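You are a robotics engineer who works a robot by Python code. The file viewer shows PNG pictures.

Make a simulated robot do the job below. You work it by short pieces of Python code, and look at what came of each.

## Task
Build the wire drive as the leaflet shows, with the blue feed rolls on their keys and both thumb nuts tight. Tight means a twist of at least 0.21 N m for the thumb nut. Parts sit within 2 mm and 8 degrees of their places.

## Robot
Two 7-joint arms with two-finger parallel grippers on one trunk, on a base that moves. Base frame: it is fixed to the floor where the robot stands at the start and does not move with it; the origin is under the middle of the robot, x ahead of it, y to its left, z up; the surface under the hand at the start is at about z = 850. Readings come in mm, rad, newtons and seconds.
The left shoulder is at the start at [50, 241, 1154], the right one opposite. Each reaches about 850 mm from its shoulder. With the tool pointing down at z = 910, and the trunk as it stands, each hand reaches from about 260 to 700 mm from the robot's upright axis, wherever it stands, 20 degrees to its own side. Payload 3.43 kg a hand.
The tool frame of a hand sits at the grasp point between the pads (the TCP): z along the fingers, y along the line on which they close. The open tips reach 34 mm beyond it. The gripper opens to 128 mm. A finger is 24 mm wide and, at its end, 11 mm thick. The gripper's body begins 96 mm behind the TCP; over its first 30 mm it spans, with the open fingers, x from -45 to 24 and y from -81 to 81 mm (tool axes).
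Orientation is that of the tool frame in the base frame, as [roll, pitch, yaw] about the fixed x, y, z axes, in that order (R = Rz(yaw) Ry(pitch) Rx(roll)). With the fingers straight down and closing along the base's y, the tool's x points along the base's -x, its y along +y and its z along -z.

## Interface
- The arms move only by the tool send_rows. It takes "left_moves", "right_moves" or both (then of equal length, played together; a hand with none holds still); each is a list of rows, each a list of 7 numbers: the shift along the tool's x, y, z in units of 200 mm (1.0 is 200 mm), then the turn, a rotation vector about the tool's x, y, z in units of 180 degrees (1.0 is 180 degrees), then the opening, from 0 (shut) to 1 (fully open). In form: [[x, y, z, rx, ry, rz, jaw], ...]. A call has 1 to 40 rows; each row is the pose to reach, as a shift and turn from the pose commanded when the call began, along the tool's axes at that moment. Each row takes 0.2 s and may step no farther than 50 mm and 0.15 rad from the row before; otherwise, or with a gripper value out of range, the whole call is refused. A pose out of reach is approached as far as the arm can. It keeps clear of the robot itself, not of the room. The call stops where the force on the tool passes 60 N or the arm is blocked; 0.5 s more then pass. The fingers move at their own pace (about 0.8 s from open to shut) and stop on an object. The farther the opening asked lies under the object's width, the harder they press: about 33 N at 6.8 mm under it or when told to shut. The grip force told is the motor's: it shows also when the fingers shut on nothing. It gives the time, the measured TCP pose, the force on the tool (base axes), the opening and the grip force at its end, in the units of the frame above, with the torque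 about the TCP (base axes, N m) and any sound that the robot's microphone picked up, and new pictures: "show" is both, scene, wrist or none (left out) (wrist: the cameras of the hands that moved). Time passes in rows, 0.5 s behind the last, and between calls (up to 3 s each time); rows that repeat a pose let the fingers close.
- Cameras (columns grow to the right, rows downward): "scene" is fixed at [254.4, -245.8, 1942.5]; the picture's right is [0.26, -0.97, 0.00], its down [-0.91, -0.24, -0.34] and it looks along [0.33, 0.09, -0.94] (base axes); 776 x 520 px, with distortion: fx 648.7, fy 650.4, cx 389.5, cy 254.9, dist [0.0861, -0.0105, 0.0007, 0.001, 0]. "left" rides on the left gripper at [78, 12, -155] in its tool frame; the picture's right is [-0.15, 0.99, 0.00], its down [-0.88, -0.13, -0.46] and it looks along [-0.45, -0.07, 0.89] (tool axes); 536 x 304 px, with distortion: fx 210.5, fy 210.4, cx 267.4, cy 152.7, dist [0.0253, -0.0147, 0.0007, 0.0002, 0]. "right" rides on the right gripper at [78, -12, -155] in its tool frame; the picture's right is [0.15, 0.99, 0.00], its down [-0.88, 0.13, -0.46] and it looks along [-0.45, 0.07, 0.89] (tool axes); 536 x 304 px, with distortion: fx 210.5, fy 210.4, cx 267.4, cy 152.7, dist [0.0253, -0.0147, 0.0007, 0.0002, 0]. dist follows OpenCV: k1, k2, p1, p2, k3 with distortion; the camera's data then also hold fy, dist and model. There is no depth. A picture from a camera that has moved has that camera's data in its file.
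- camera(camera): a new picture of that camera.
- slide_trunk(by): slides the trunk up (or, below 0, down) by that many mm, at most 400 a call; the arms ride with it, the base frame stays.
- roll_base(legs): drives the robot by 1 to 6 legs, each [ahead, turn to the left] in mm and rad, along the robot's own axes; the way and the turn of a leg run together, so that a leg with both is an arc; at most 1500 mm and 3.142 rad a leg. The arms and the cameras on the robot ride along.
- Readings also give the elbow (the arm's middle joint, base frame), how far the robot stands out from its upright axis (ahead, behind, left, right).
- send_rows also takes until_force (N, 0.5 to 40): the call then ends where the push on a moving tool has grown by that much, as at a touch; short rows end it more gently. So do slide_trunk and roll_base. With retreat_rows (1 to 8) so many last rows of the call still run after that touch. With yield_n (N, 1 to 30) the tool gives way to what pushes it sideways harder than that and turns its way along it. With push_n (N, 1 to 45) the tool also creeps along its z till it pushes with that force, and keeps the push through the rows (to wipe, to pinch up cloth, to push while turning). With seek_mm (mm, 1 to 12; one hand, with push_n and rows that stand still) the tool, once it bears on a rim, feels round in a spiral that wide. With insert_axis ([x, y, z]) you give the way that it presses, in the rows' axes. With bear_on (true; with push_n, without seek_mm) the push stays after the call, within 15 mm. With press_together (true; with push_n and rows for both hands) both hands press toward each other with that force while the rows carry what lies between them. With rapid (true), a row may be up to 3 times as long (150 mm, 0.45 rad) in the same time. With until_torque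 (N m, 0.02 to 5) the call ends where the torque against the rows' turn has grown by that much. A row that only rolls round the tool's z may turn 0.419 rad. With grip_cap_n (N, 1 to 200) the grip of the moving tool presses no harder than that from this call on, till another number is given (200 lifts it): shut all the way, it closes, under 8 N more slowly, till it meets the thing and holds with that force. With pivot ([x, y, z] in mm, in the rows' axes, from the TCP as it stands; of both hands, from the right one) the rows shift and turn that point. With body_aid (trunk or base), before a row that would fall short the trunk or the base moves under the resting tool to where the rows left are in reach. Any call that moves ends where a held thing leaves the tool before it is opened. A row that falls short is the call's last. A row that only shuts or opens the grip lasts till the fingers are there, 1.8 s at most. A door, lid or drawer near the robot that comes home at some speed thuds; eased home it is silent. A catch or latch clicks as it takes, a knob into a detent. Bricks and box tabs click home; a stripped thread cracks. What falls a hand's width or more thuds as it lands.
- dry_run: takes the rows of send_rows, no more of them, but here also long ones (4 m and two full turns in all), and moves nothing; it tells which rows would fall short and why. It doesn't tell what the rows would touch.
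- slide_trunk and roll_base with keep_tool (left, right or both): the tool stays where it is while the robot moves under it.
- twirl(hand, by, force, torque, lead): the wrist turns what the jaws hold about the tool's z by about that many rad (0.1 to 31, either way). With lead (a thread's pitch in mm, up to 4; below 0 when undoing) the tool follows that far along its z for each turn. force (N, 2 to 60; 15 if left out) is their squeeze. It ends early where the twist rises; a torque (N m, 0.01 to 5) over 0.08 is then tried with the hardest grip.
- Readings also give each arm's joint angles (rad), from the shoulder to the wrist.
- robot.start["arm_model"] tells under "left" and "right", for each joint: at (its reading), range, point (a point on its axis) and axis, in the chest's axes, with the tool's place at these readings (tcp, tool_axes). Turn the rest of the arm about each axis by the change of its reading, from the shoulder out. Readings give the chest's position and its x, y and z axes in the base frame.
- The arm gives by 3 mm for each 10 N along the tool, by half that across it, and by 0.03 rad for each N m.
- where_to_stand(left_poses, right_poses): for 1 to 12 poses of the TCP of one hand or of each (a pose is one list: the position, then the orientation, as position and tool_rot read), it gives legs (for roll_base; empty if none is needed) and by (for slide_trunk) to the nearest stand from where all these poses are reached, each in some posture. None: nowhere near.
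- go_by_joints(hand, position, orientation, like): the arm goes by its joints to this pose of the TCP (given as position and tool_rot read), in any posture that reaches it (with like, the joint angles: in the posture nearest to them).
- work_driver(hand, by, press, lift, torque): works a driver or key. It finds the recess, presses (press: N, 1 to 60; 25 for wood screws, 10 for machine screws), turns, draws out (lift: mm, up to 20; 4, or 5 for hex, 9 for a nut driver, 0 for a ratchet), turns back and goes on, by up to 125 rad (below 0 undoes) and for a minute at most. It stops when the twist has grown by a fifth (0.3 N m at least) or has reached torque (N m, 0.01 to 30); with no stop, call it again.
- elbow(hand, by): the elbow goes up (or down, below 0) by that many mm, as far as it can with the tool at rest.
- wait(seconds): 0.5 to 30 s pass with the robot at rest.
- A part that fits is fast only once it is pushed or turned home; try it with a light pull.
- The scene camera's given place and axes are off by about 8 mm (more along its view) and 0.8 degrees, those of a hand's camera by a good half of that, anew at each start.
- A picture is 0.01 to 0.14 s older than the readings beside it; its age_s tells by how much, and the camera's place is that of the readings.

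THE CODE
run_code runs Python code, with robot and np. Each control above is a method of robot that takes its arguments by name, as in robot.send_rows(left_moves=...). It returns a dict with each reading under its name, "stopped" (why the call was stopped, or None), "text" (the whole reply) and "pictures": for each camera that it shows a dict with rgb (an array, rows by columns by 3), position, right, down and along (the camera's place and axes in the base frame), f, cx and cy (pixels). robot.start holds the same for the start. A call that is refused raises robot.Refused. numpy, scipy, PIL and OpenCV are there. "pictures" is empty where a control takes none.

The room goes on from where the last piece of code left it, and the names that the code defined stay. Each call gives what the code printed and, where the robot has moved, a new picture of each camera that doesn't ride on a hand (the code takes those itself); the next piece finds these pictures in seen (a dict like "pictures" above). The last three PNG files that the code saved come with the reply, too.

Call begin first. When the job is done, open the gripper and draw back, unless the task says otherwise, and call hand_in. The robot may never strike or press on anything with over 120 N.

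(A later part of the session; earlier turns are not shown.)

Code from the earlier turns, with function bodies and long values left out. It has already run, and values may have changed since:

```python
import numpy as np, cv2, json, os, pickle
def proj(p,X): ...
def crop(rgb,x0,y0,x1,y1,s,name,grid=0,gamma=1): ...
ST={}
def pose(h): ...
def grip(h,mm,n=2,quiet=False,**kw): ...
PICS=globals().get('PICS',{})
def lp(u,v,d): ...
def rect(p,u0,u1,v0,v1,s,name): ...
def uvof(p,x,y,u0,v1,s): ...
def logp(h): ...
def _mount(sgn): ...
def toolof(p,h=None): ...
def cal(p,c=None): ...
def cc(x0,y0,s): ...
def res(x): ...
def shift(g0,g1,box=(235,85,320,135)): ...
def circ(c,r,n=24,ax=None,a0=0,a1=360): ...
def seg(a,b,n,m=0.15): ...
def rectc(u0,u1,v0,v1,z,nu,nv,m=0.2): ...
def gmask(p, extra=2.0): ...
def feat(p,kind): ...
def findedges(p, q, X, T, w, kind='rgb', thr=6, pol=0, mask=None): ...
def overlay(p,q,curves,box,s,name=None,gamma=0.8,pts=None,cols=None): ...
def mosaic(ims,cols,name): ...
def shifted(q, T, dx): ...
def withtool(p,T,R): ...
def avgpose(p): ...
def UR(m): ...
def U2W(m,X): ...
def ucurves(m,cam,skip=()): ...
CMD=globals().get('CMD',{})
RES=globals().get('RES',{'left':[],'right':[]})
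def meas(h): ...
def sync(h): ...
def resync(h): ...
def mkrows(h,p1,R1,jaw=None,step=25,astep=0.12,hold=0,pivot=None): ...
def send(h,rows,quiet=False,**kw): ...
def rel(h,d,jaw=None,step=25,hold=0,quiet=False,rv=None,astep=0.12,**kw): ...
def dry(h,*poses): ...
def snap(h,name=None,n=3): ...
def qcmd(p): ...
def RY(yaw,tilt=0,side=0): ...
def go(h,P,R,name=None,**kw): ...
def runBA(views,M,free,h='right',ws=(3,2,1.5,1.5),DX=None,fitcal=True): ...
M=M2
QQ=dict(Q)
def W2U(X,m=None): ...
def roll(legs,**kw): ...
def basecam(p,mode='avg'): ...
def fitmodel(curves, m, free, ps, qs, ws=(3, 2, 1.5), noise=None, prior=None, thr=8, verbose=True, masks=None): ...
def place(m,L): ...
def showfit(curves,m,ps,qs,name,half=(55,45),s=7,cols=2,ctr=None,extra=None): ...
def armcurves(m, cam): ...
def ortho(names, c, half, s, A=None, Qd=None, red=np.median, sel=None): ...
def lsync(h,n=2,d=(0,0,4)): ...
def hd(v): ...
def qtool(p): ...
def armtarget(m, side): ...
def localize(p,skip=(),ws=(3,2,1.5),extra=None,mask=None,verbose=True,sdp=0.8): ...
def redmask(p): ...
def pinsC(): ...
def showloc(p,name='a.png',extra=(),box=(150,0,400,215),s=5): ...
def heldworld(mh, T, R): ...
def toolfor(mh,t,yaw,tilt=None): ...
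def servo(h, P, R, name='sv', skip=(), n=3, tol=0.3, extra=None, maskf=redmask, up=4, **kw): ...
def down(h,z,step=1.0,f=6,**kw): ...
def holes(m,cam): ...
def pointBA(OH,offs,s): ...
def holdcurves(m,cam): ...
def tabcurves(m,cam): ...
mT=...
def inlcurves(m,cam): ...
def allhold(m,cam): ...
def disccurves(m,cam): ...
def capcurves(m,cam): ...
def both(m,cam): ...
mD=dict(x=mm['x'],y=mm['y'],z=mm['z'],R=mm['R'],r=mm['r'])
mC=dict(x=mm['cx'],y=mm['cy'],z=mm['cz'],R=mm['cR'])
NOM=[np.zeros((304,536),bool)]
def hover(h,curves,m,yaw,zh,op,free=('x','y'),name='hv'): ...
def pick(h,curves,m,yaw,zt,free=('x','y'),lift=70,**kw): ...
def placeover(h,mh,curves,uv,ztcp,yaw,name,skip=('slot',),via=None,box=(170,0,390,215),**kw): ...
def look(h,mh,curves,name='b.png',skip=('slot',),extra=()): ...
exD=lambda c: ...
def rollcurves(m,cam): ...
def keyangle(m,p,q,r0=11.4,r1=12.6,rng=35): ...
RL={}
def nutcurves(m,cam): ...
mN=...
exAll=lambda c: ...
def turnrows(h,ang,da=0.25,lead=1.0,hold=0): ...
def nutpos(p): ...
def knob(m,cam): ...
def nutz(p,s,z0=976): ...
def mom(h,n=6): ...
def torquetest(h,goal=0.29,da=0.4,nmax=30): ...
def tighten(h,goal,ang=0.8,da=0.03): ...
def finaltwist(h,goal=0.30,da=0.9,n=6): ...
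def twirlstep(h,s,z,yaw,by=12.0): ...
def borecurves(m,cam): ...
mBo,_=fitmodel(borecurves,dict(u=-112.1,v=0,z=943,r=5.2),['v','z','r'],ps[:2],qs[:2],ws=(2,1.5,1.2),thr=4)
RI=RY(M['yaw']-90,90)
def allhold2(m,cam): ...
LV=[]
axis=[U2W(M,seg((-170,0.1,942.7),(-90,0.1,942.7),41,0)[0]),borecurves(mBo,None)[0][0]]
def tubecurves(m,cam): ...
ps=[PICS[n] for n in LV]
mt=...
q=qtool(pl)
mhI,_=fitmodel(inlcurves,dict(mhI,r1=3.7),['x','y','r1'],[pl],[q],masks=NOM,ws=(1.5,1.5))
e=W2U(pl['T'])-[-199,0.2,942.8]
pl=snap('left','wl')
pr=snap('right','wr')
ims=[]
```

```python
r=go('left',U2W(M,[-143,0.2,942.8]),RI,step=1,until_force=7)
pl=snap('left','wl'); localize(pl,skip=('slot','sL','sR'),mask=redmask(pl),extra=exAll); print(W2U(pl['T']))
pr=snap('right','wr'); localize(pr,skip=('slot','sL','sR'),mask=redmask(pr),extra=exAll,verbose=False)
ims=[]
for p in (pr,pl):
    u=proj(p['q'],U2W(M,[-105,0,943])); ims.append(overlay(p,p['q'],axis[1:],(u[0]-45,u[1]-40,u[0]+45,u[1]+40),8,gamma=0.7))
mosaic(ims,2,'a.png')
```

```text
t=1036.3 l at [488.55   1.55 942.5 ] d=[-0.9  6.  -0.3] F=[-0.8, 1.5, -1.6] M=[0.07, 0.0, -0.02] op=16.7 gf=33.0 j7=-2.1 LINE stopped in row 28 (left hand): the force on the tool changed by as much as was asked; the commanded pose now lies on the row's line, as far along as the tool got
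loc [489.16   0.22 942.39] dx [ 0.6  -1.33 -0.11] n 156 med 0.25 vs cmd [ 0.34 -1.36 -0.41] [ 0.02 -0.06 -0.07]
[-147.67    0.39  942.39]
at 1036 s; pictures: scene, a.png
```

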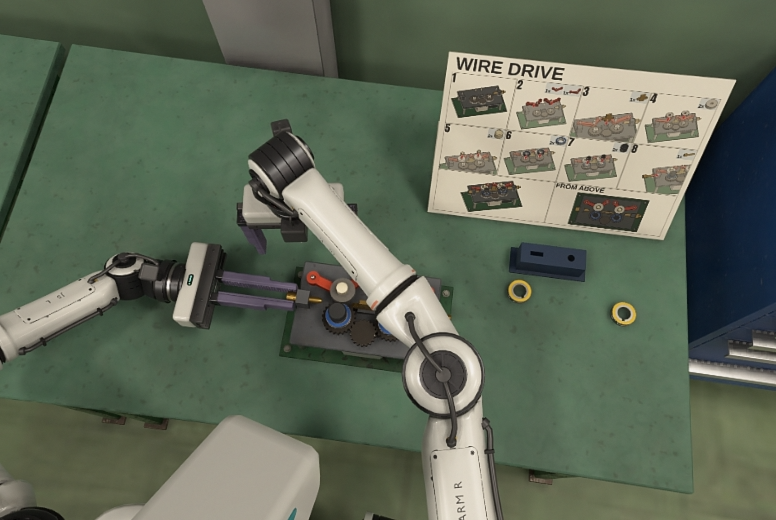

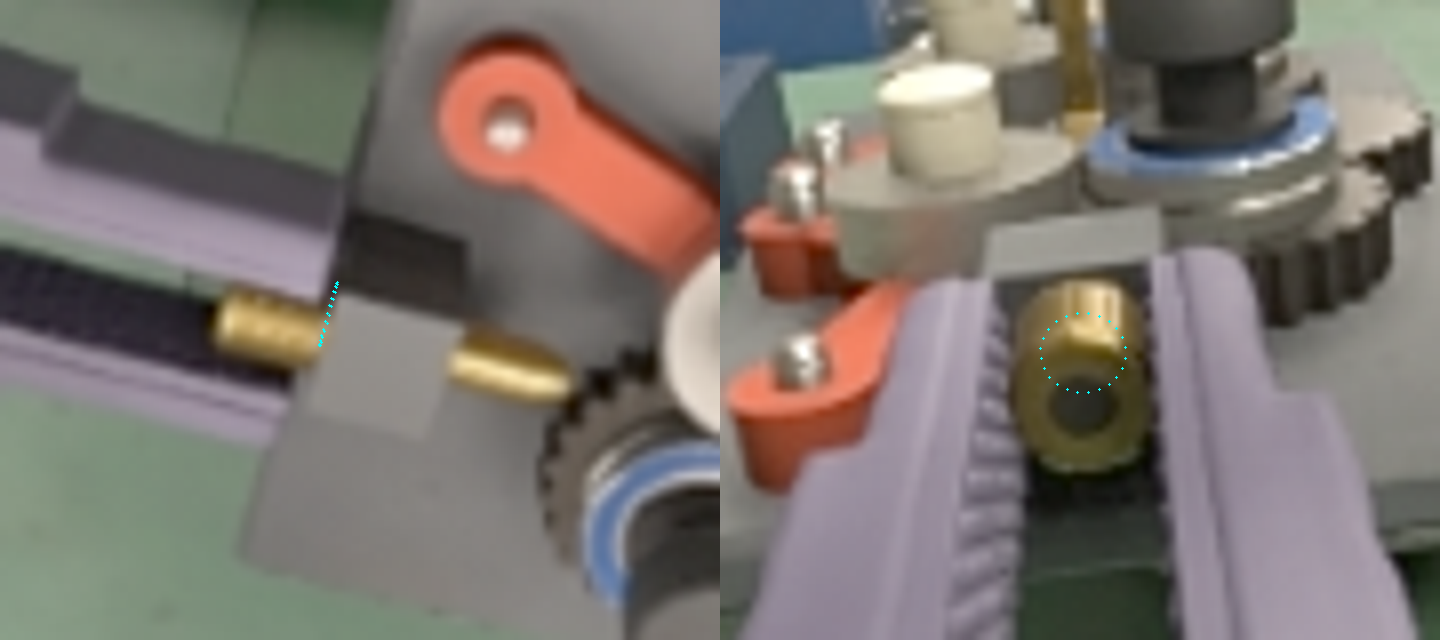

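```python
Uw=UR(M)[:,0]
def where():
    pl=snap('left','wl'); localize(pl,skip=('slot','sL','sR'),mask=redmask(pl),extra=exAll,verbose=False); print('   TCP',W2U(pl['T']))
r=rel('left',Uw*9,step=0.8,until_force=20); where()
r=rel('left',-Uw*3,step=0.5,until_force=4); where()
r=rel('left',Uw*10,step=0.8,until_force=12); where()
```

```text
t=1038.8 l at [488.64   1.52 942.48] d=[-1.2  8.9 -0.3] F=[-4.8, 18.1, 0.1] M=[0.0, 0.01, -0.13] op=16.7 gf=32.4 j7=-2.096 
   TCP [-147.77    0.24  942.4 ]
t=1040.2 l at [488.75   1.58 942.4 ] d=[-0.7  6.  -0.4] F=[-5.0, 12.5, 0.1] M=[0.04, 0.02, -0.11] op=16.7 gf=33.2 j7=-2.096 
   TCP [-147.64    0.38  942.34]
t=1043.2 l at [489.63  -0.71 942.11] d=[-0.9 13.6 -0.7] F=[-2.1, 3.9, 0.2] M=[0.05, 0.03, -0.03] op=16.7 gf=32.7 j7=-2.096 LINE stopped in row 12 (left hand): the force on the tool changed by as much as was asked; the commanded pose now lies on the row's line, as far along as the tool got
   TCP [-145.69    0.51  942.13]
at 1043 s; pictures: scene
```

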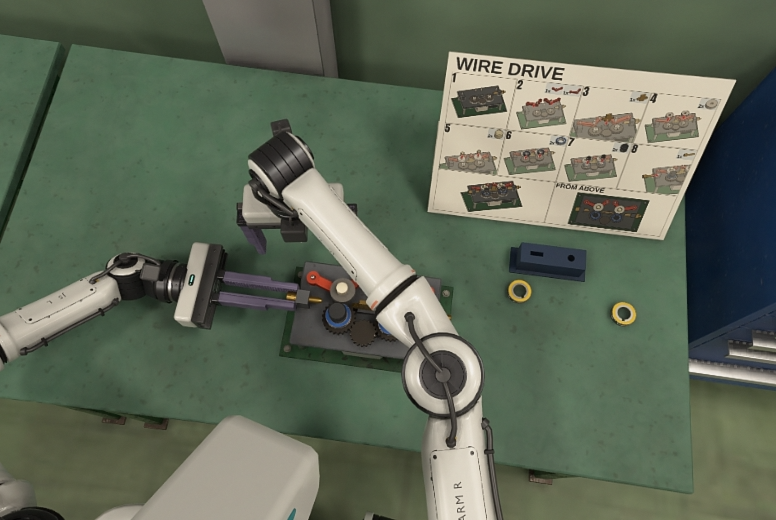

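```python
pl=PICS['wl']; q=qtool(pl); fitmodel(inlcurves,mhI,['z'],[pl],[q],masks=NOM,ws=(1.5,1.5)); print('was',mhI['z'])
grip('left',30,2); rel('left',-Uw*30,step=4); rel('left',-Uw*40+[0,0,40],step=15,quiet=True)
go('left',U2W(M,[-280,0,1060]),RY(-84,50),quiet=True)
FV=[]
for n,Pu,R in [('f0',[-110,-70,1025],RY(6)),('f1',[-30,0,1030],RY(96)),('f2',[-80,0,1025],RY(96))]:
    P=U2W(M,Pu)
    if dry('right',(P,R)):
        p=go('right',P,R,n,hold=1,quiet=True); localize(p,skip=('slot','sL','sR'),mask=redmask(p),extra=exAll); FV.append(n); QQ[n]=p['q']
ims=[ortho([n],(-100,0,942.7),(40,25),9) for n in FV]
mosaic(ims,2,'a.png')
```

```text
z=-18.73±0.37 | n 11 med 0.14
was -20.600000000000023
t=1044.4 l at [489.54  -0.58 942.35] d=[ 0.5  0.2 -0.4] F=[0.2, 0.4, 0.2] M=[0.01, -0.01, -0.01] op=29.6 gf=0.1 j7=-2.096 
t=1046.5 l at [485.75  27.84 941.65] d=[-0.1 -1.2 -1.2] F=[-0.4, 0.3, -0.5] M=[0.03, -0.02, -0.01] op=29.6 gf=0.0 j7=-2.098 
every row is in reach
loc [ 421.89  -43.81 1022.57] dx [-0.6  -0.27 -0.84] n 223 med 0.16 vs cmd [-1.4   1.07 -2.43] [-0.1  -0.16  0.15]
every row is in reach
loc [ 501.49 -115.11 1028.65] dx [0.71 0.41 0.49] n 235 med 0.15 vs cmd [-0.09  1.67 -1.35] [ 0.19 -0.14 -0.1 ]
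every row is in reach
loc [ 495.71  -66.05 1023.42] dx [-0.86  0.52  0.38] n 217 med 0.16 vs cmd [-0.43  1.03 -1.58] [ 0.13 -0.15 -0.1 ]
at 1055 s; pictures: scene, a.png
```

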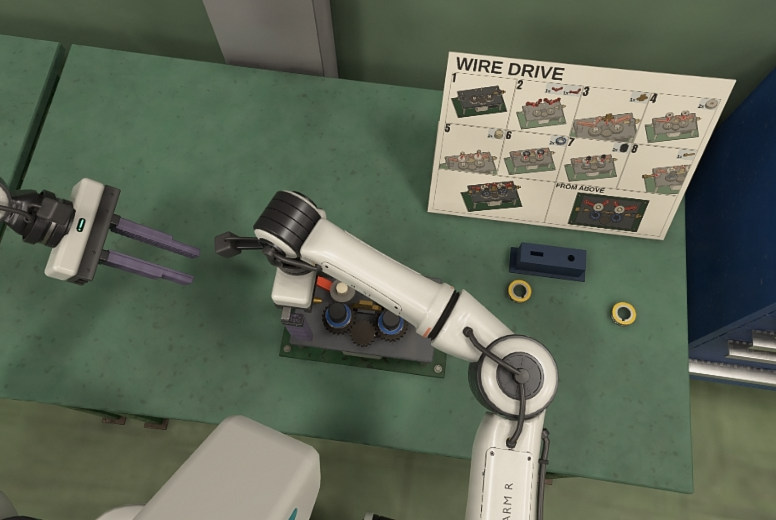

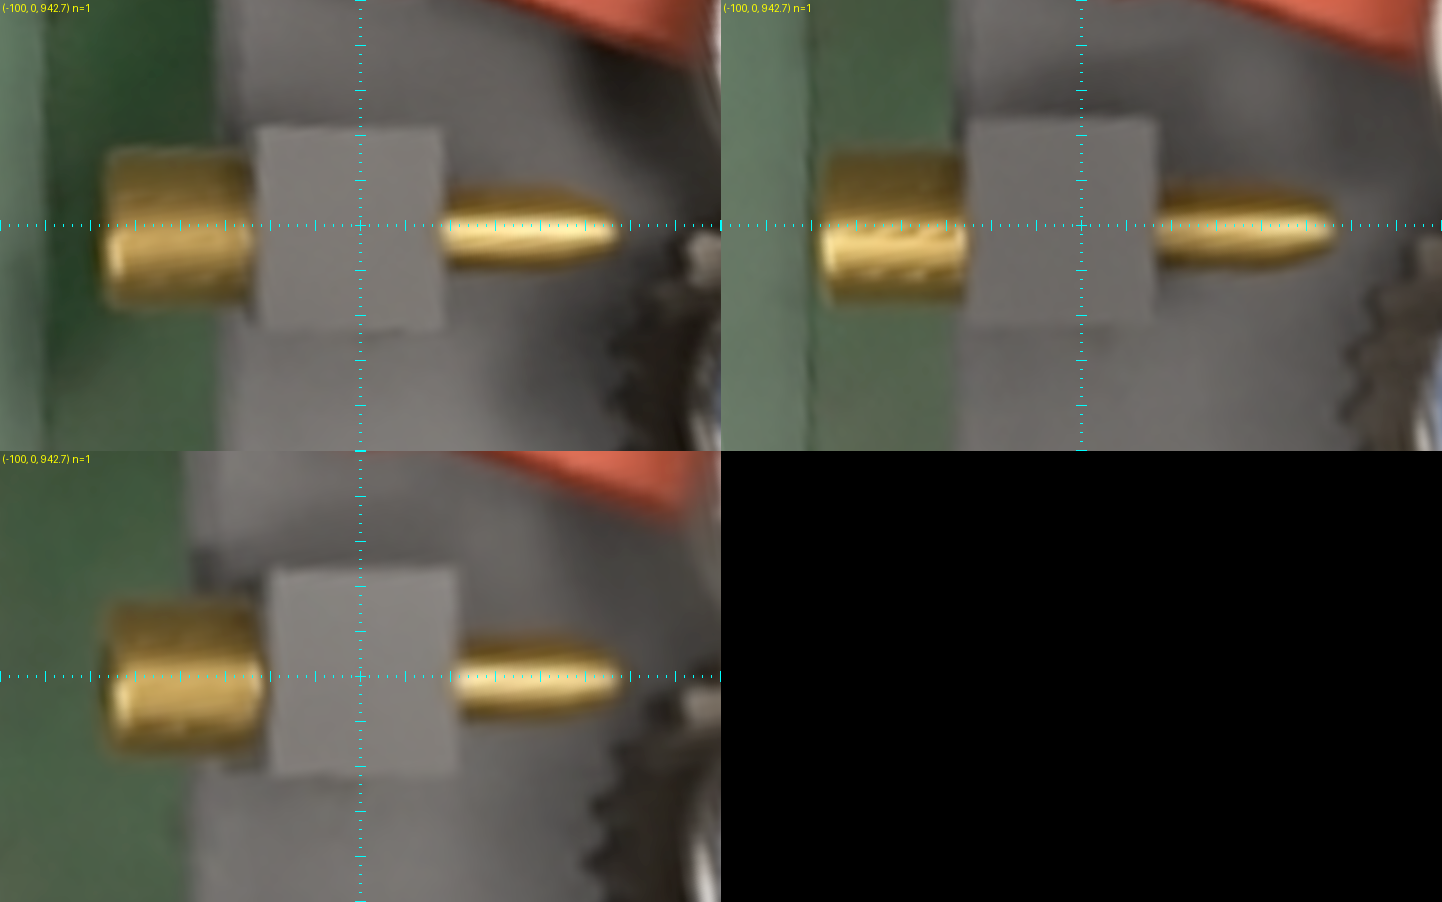

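```python
go('left',[430,230,1120],RY(-60,0),jaw=128,quiet=True)
FV=[]
for n,Pu,R in [('z0',[0,-55,1050],RY(6)),('z1',[0,60,1040],RY(6)),('z2',[-10,0,1040],RY(96)),('z3',[20,0,1040],RY(-84)),('z4',[0,-50,1035],RY(6,38))]:
    P=U2W(M,Pu)
    if dry('right',(P,R)):
        p=go('right',P,R,n,hold=1,quiet=True); localize(p,skip=('slot','sL','sR'),mask=redmask(p),extra=exAll,verbose=False); FV.append(n); QQ[n]=p['q']
ps=[PICS[n] for n in FV]; qs=[p['q'] for p in ps]
def rep(name,curves,m,uvz,free=('x','y','z'),**kw):
    c_=U2W(M,uvz); mm,_=fitmodel(curves,dict(m,x=c_[0],y=c_[1],z=c_[2]),list(free),ps,qs,ws=(1.5,1.2),verbose=False,**kw); print(name,W2U([mm['x'],mm['y'],mm['z']]),round(mm.get('yaw',0),1)); return mm
rep('guide',tabcurves,dict(mT,yaw=M['yaw']-90),[0,0,968.6],free=('x','y','z','yaw'))
for s in(-1,1):
    rep('disc',lambda m,c:disccurves(m,c)[:1],mD,[s*42,20.3,949]); rep('cap',lambda m,c:place(m,[(circ((0,0,0),m['R'],24),'rgb',0)]),mC,[s*42,20.2,961])
    rep('roll',lambda m,c:rollcurves(m,c)[1:2],RL[1],[s*42,-20.7,949]); rep('nut',knob,dict(mN,yaw=0),[s*42,-20.7,975.5],thr=3)
    for k,(u,v) in enumerate([(94.5,38.2),(16.1,50.2)]): rep(' arm boss',lambda m,c:place(m,[(circ((0,0,0),10.66,30),'r',-1)]),{},[s*u,v,936.4])
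ortho(['z0'],(0,0,945),(145,85),5).save('a.png')
p=PICS[FV[-1]]; u=proj(p['q'],U2W(M,[0,0,945])).round().astype(int); crop(p['rgb'],u[0]-130,max(0,u[1]-70),u[0]+130,u[1]+70,6,'b.png',gamma=0.7)
```

```text
every row is in reach
every row is in reach
every row is in reach
every row is in reach
every row is in reach
guide [ -0.33  -0.52 968.7 ] -83.4
disc [-41.69  20.52 948.89] 0
cap [-41.95  20.53 961.33] 0
roll [-42.07 -20.36 949.  ] 166.5
nut [-42.18 -20.85 975.41] 0
 arm boss [-93.97  38.7  936.65] 0
 arm boss [-15.83  50.82 936.96] 0
disc [ 41.87  20.67 948.91] 0
cap [ 42.14  20.67 961.29] 0
roll [ 41.66 -20.93 948.9 ] 166.5
nut [ 41.93 -20.98 975.36] 0
 arm boss [ 94.31  38.69 936.91] 0
 arm boss [ 16.01  50.74 936.62] 0
numpy/_core/fromnumeric.py:3860: RuntimeWarning: Mean of empty slice.
  return _methods._mean(a, axis=axis, dtype=dtype,
numpy/_core/_methods.py:144: RuntimeWarning: invalid value encountered in scalar divide
  ret = ret.dtype.type(ret / rcount)
code32:13: RuntimeWarning: invalid value encountered in cast
  im=Image.fromarray((255*(red(out,0)/255)**0.8).clip(0,255).astype(np.uint8)); d=ImageDraw.Draw(im)
Traceback (most recent call last):
  File "code100", line 16, in <module>
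    ortho(['z0'],(0,0,945),(145,85),5).save('a.png')
    ~~~~~^^^^^^^^^^^^^^^^^^^^^^^^^^^^^
  File "code32", line 13, in ortho
    im=Image.fromarray((255*(red(out,0)/255)**0.8).clip(0,255).astype(np.uint8)); d=ImageDraw.Draw(im)
IndexError: tuple index out of range
at 1075 s; pictures: scene
```

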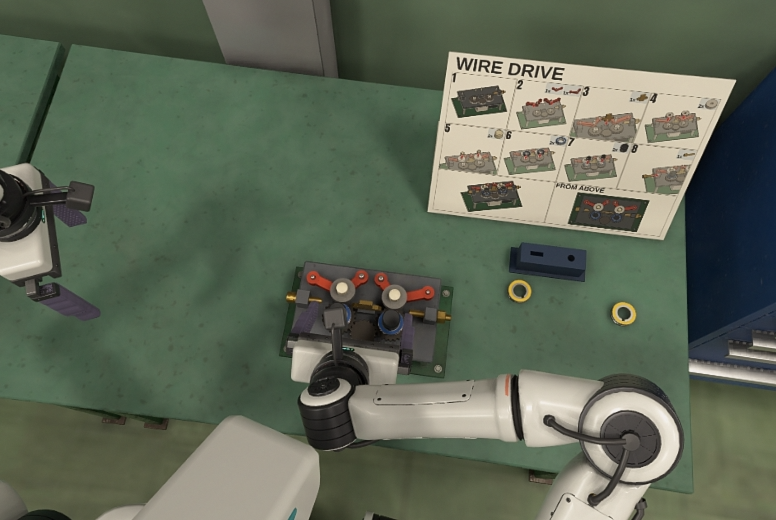

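```python
go('right',U2W(M,[0,-40,1090]),RY(6,15),quiet=True); go('right',[470,-420,1120],RY(6),jaw=128)
a=crop(PICS['z0']['rgb'],130,0,420,170,5,None,gamma=0.7); b=crop(PICS['z4']['rgb'],130,30,420,190,5,None,gamma=0.7); mosaic([a,b],1,'a.png')
sc=snap('scene','end',4)
mosaic([crop(PICS['s1']['rgb'],260,30,760,400,2,None),crop(sc['rgb'],260,30,760,400,2,None)],2,'b.png')
print(ST['left_opening'],ST['right_opening'],ST['left_position'],ST['right_position'])
```

```text
t=1078.7 r at [ 469.15 -419.24 1119.08] d=[-0.9  0.8 -0.9] F=[0.6, 0.5, -0.5] M=[-0.01, -0.01, -0.02] op=127.8 gf=0.0 j7=0.719 
128.2 127.8 [430.0, 228.7, 1120.2] [469.6, -419.0, 1118.8]
at 1079 s; pictures: scene, a.png, b.png
```

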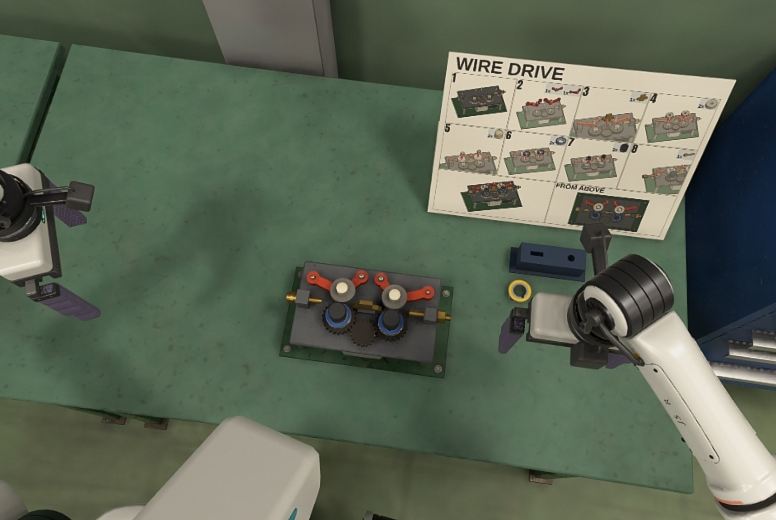

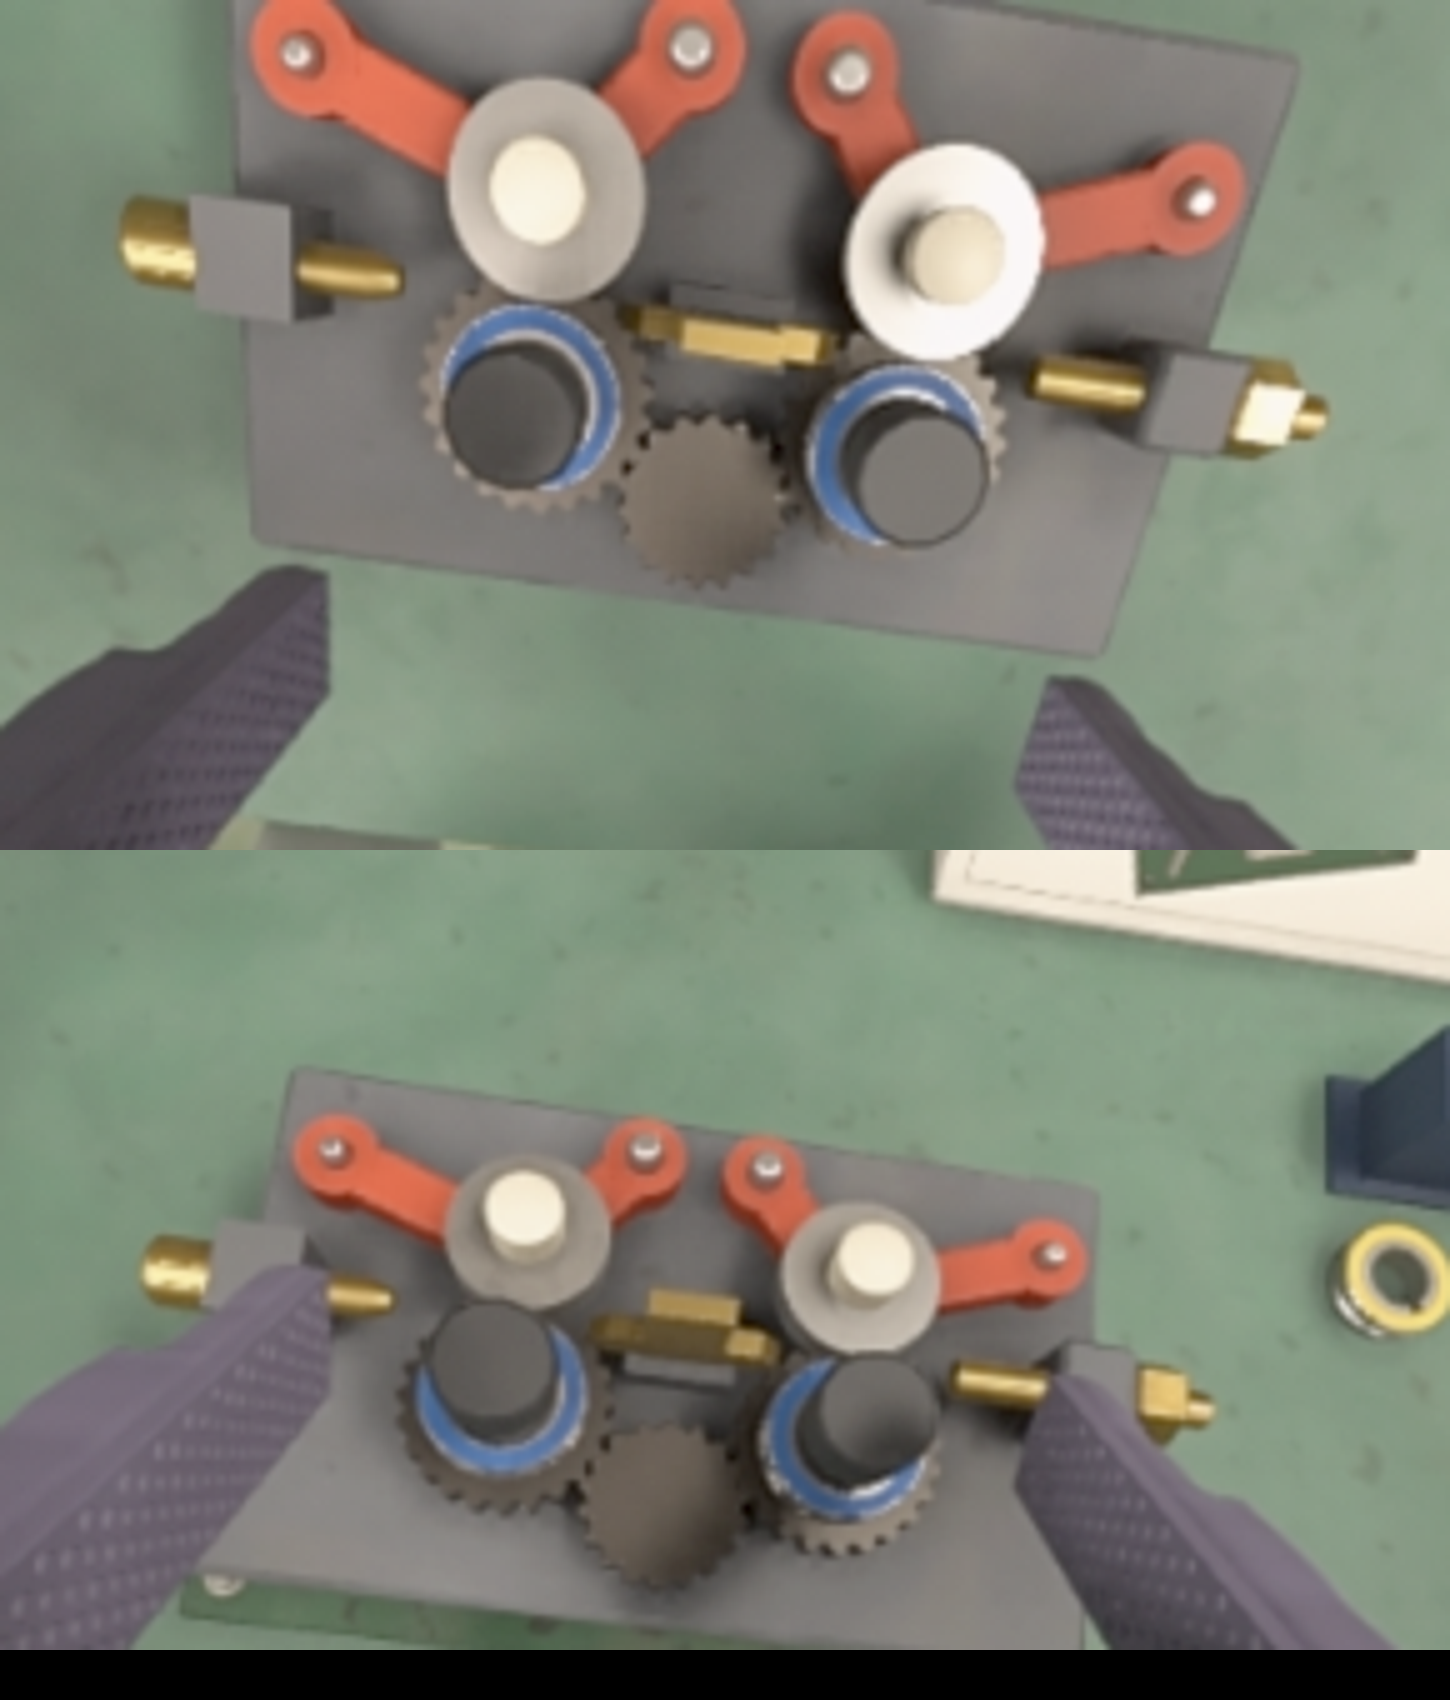

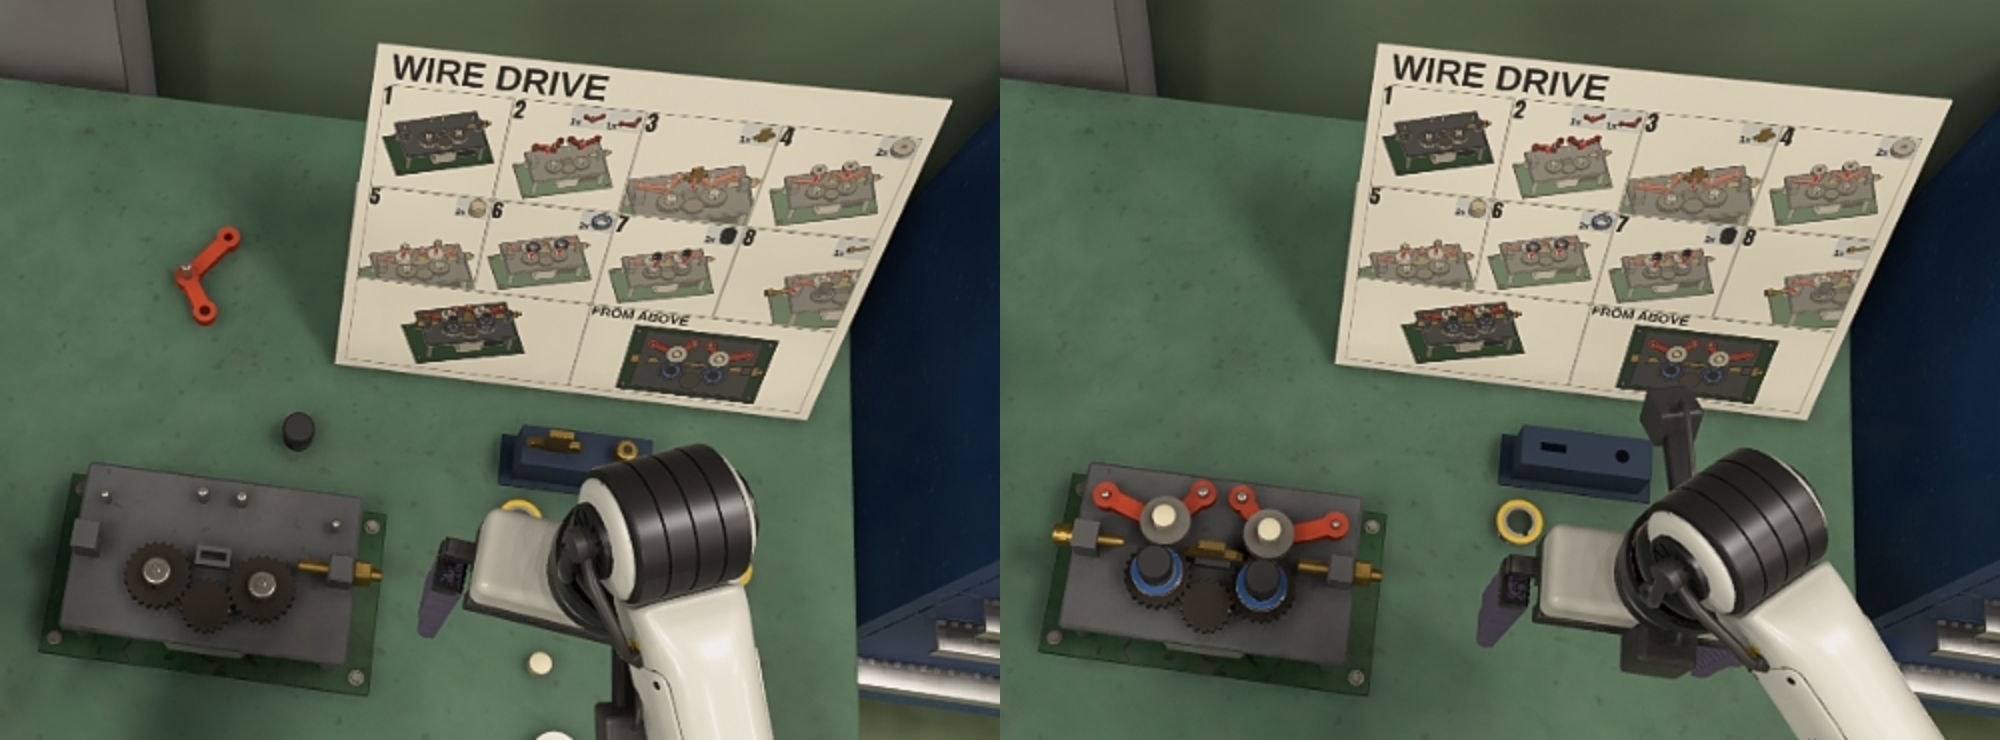

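Request:
hand_in()

```text
Handed in.
```

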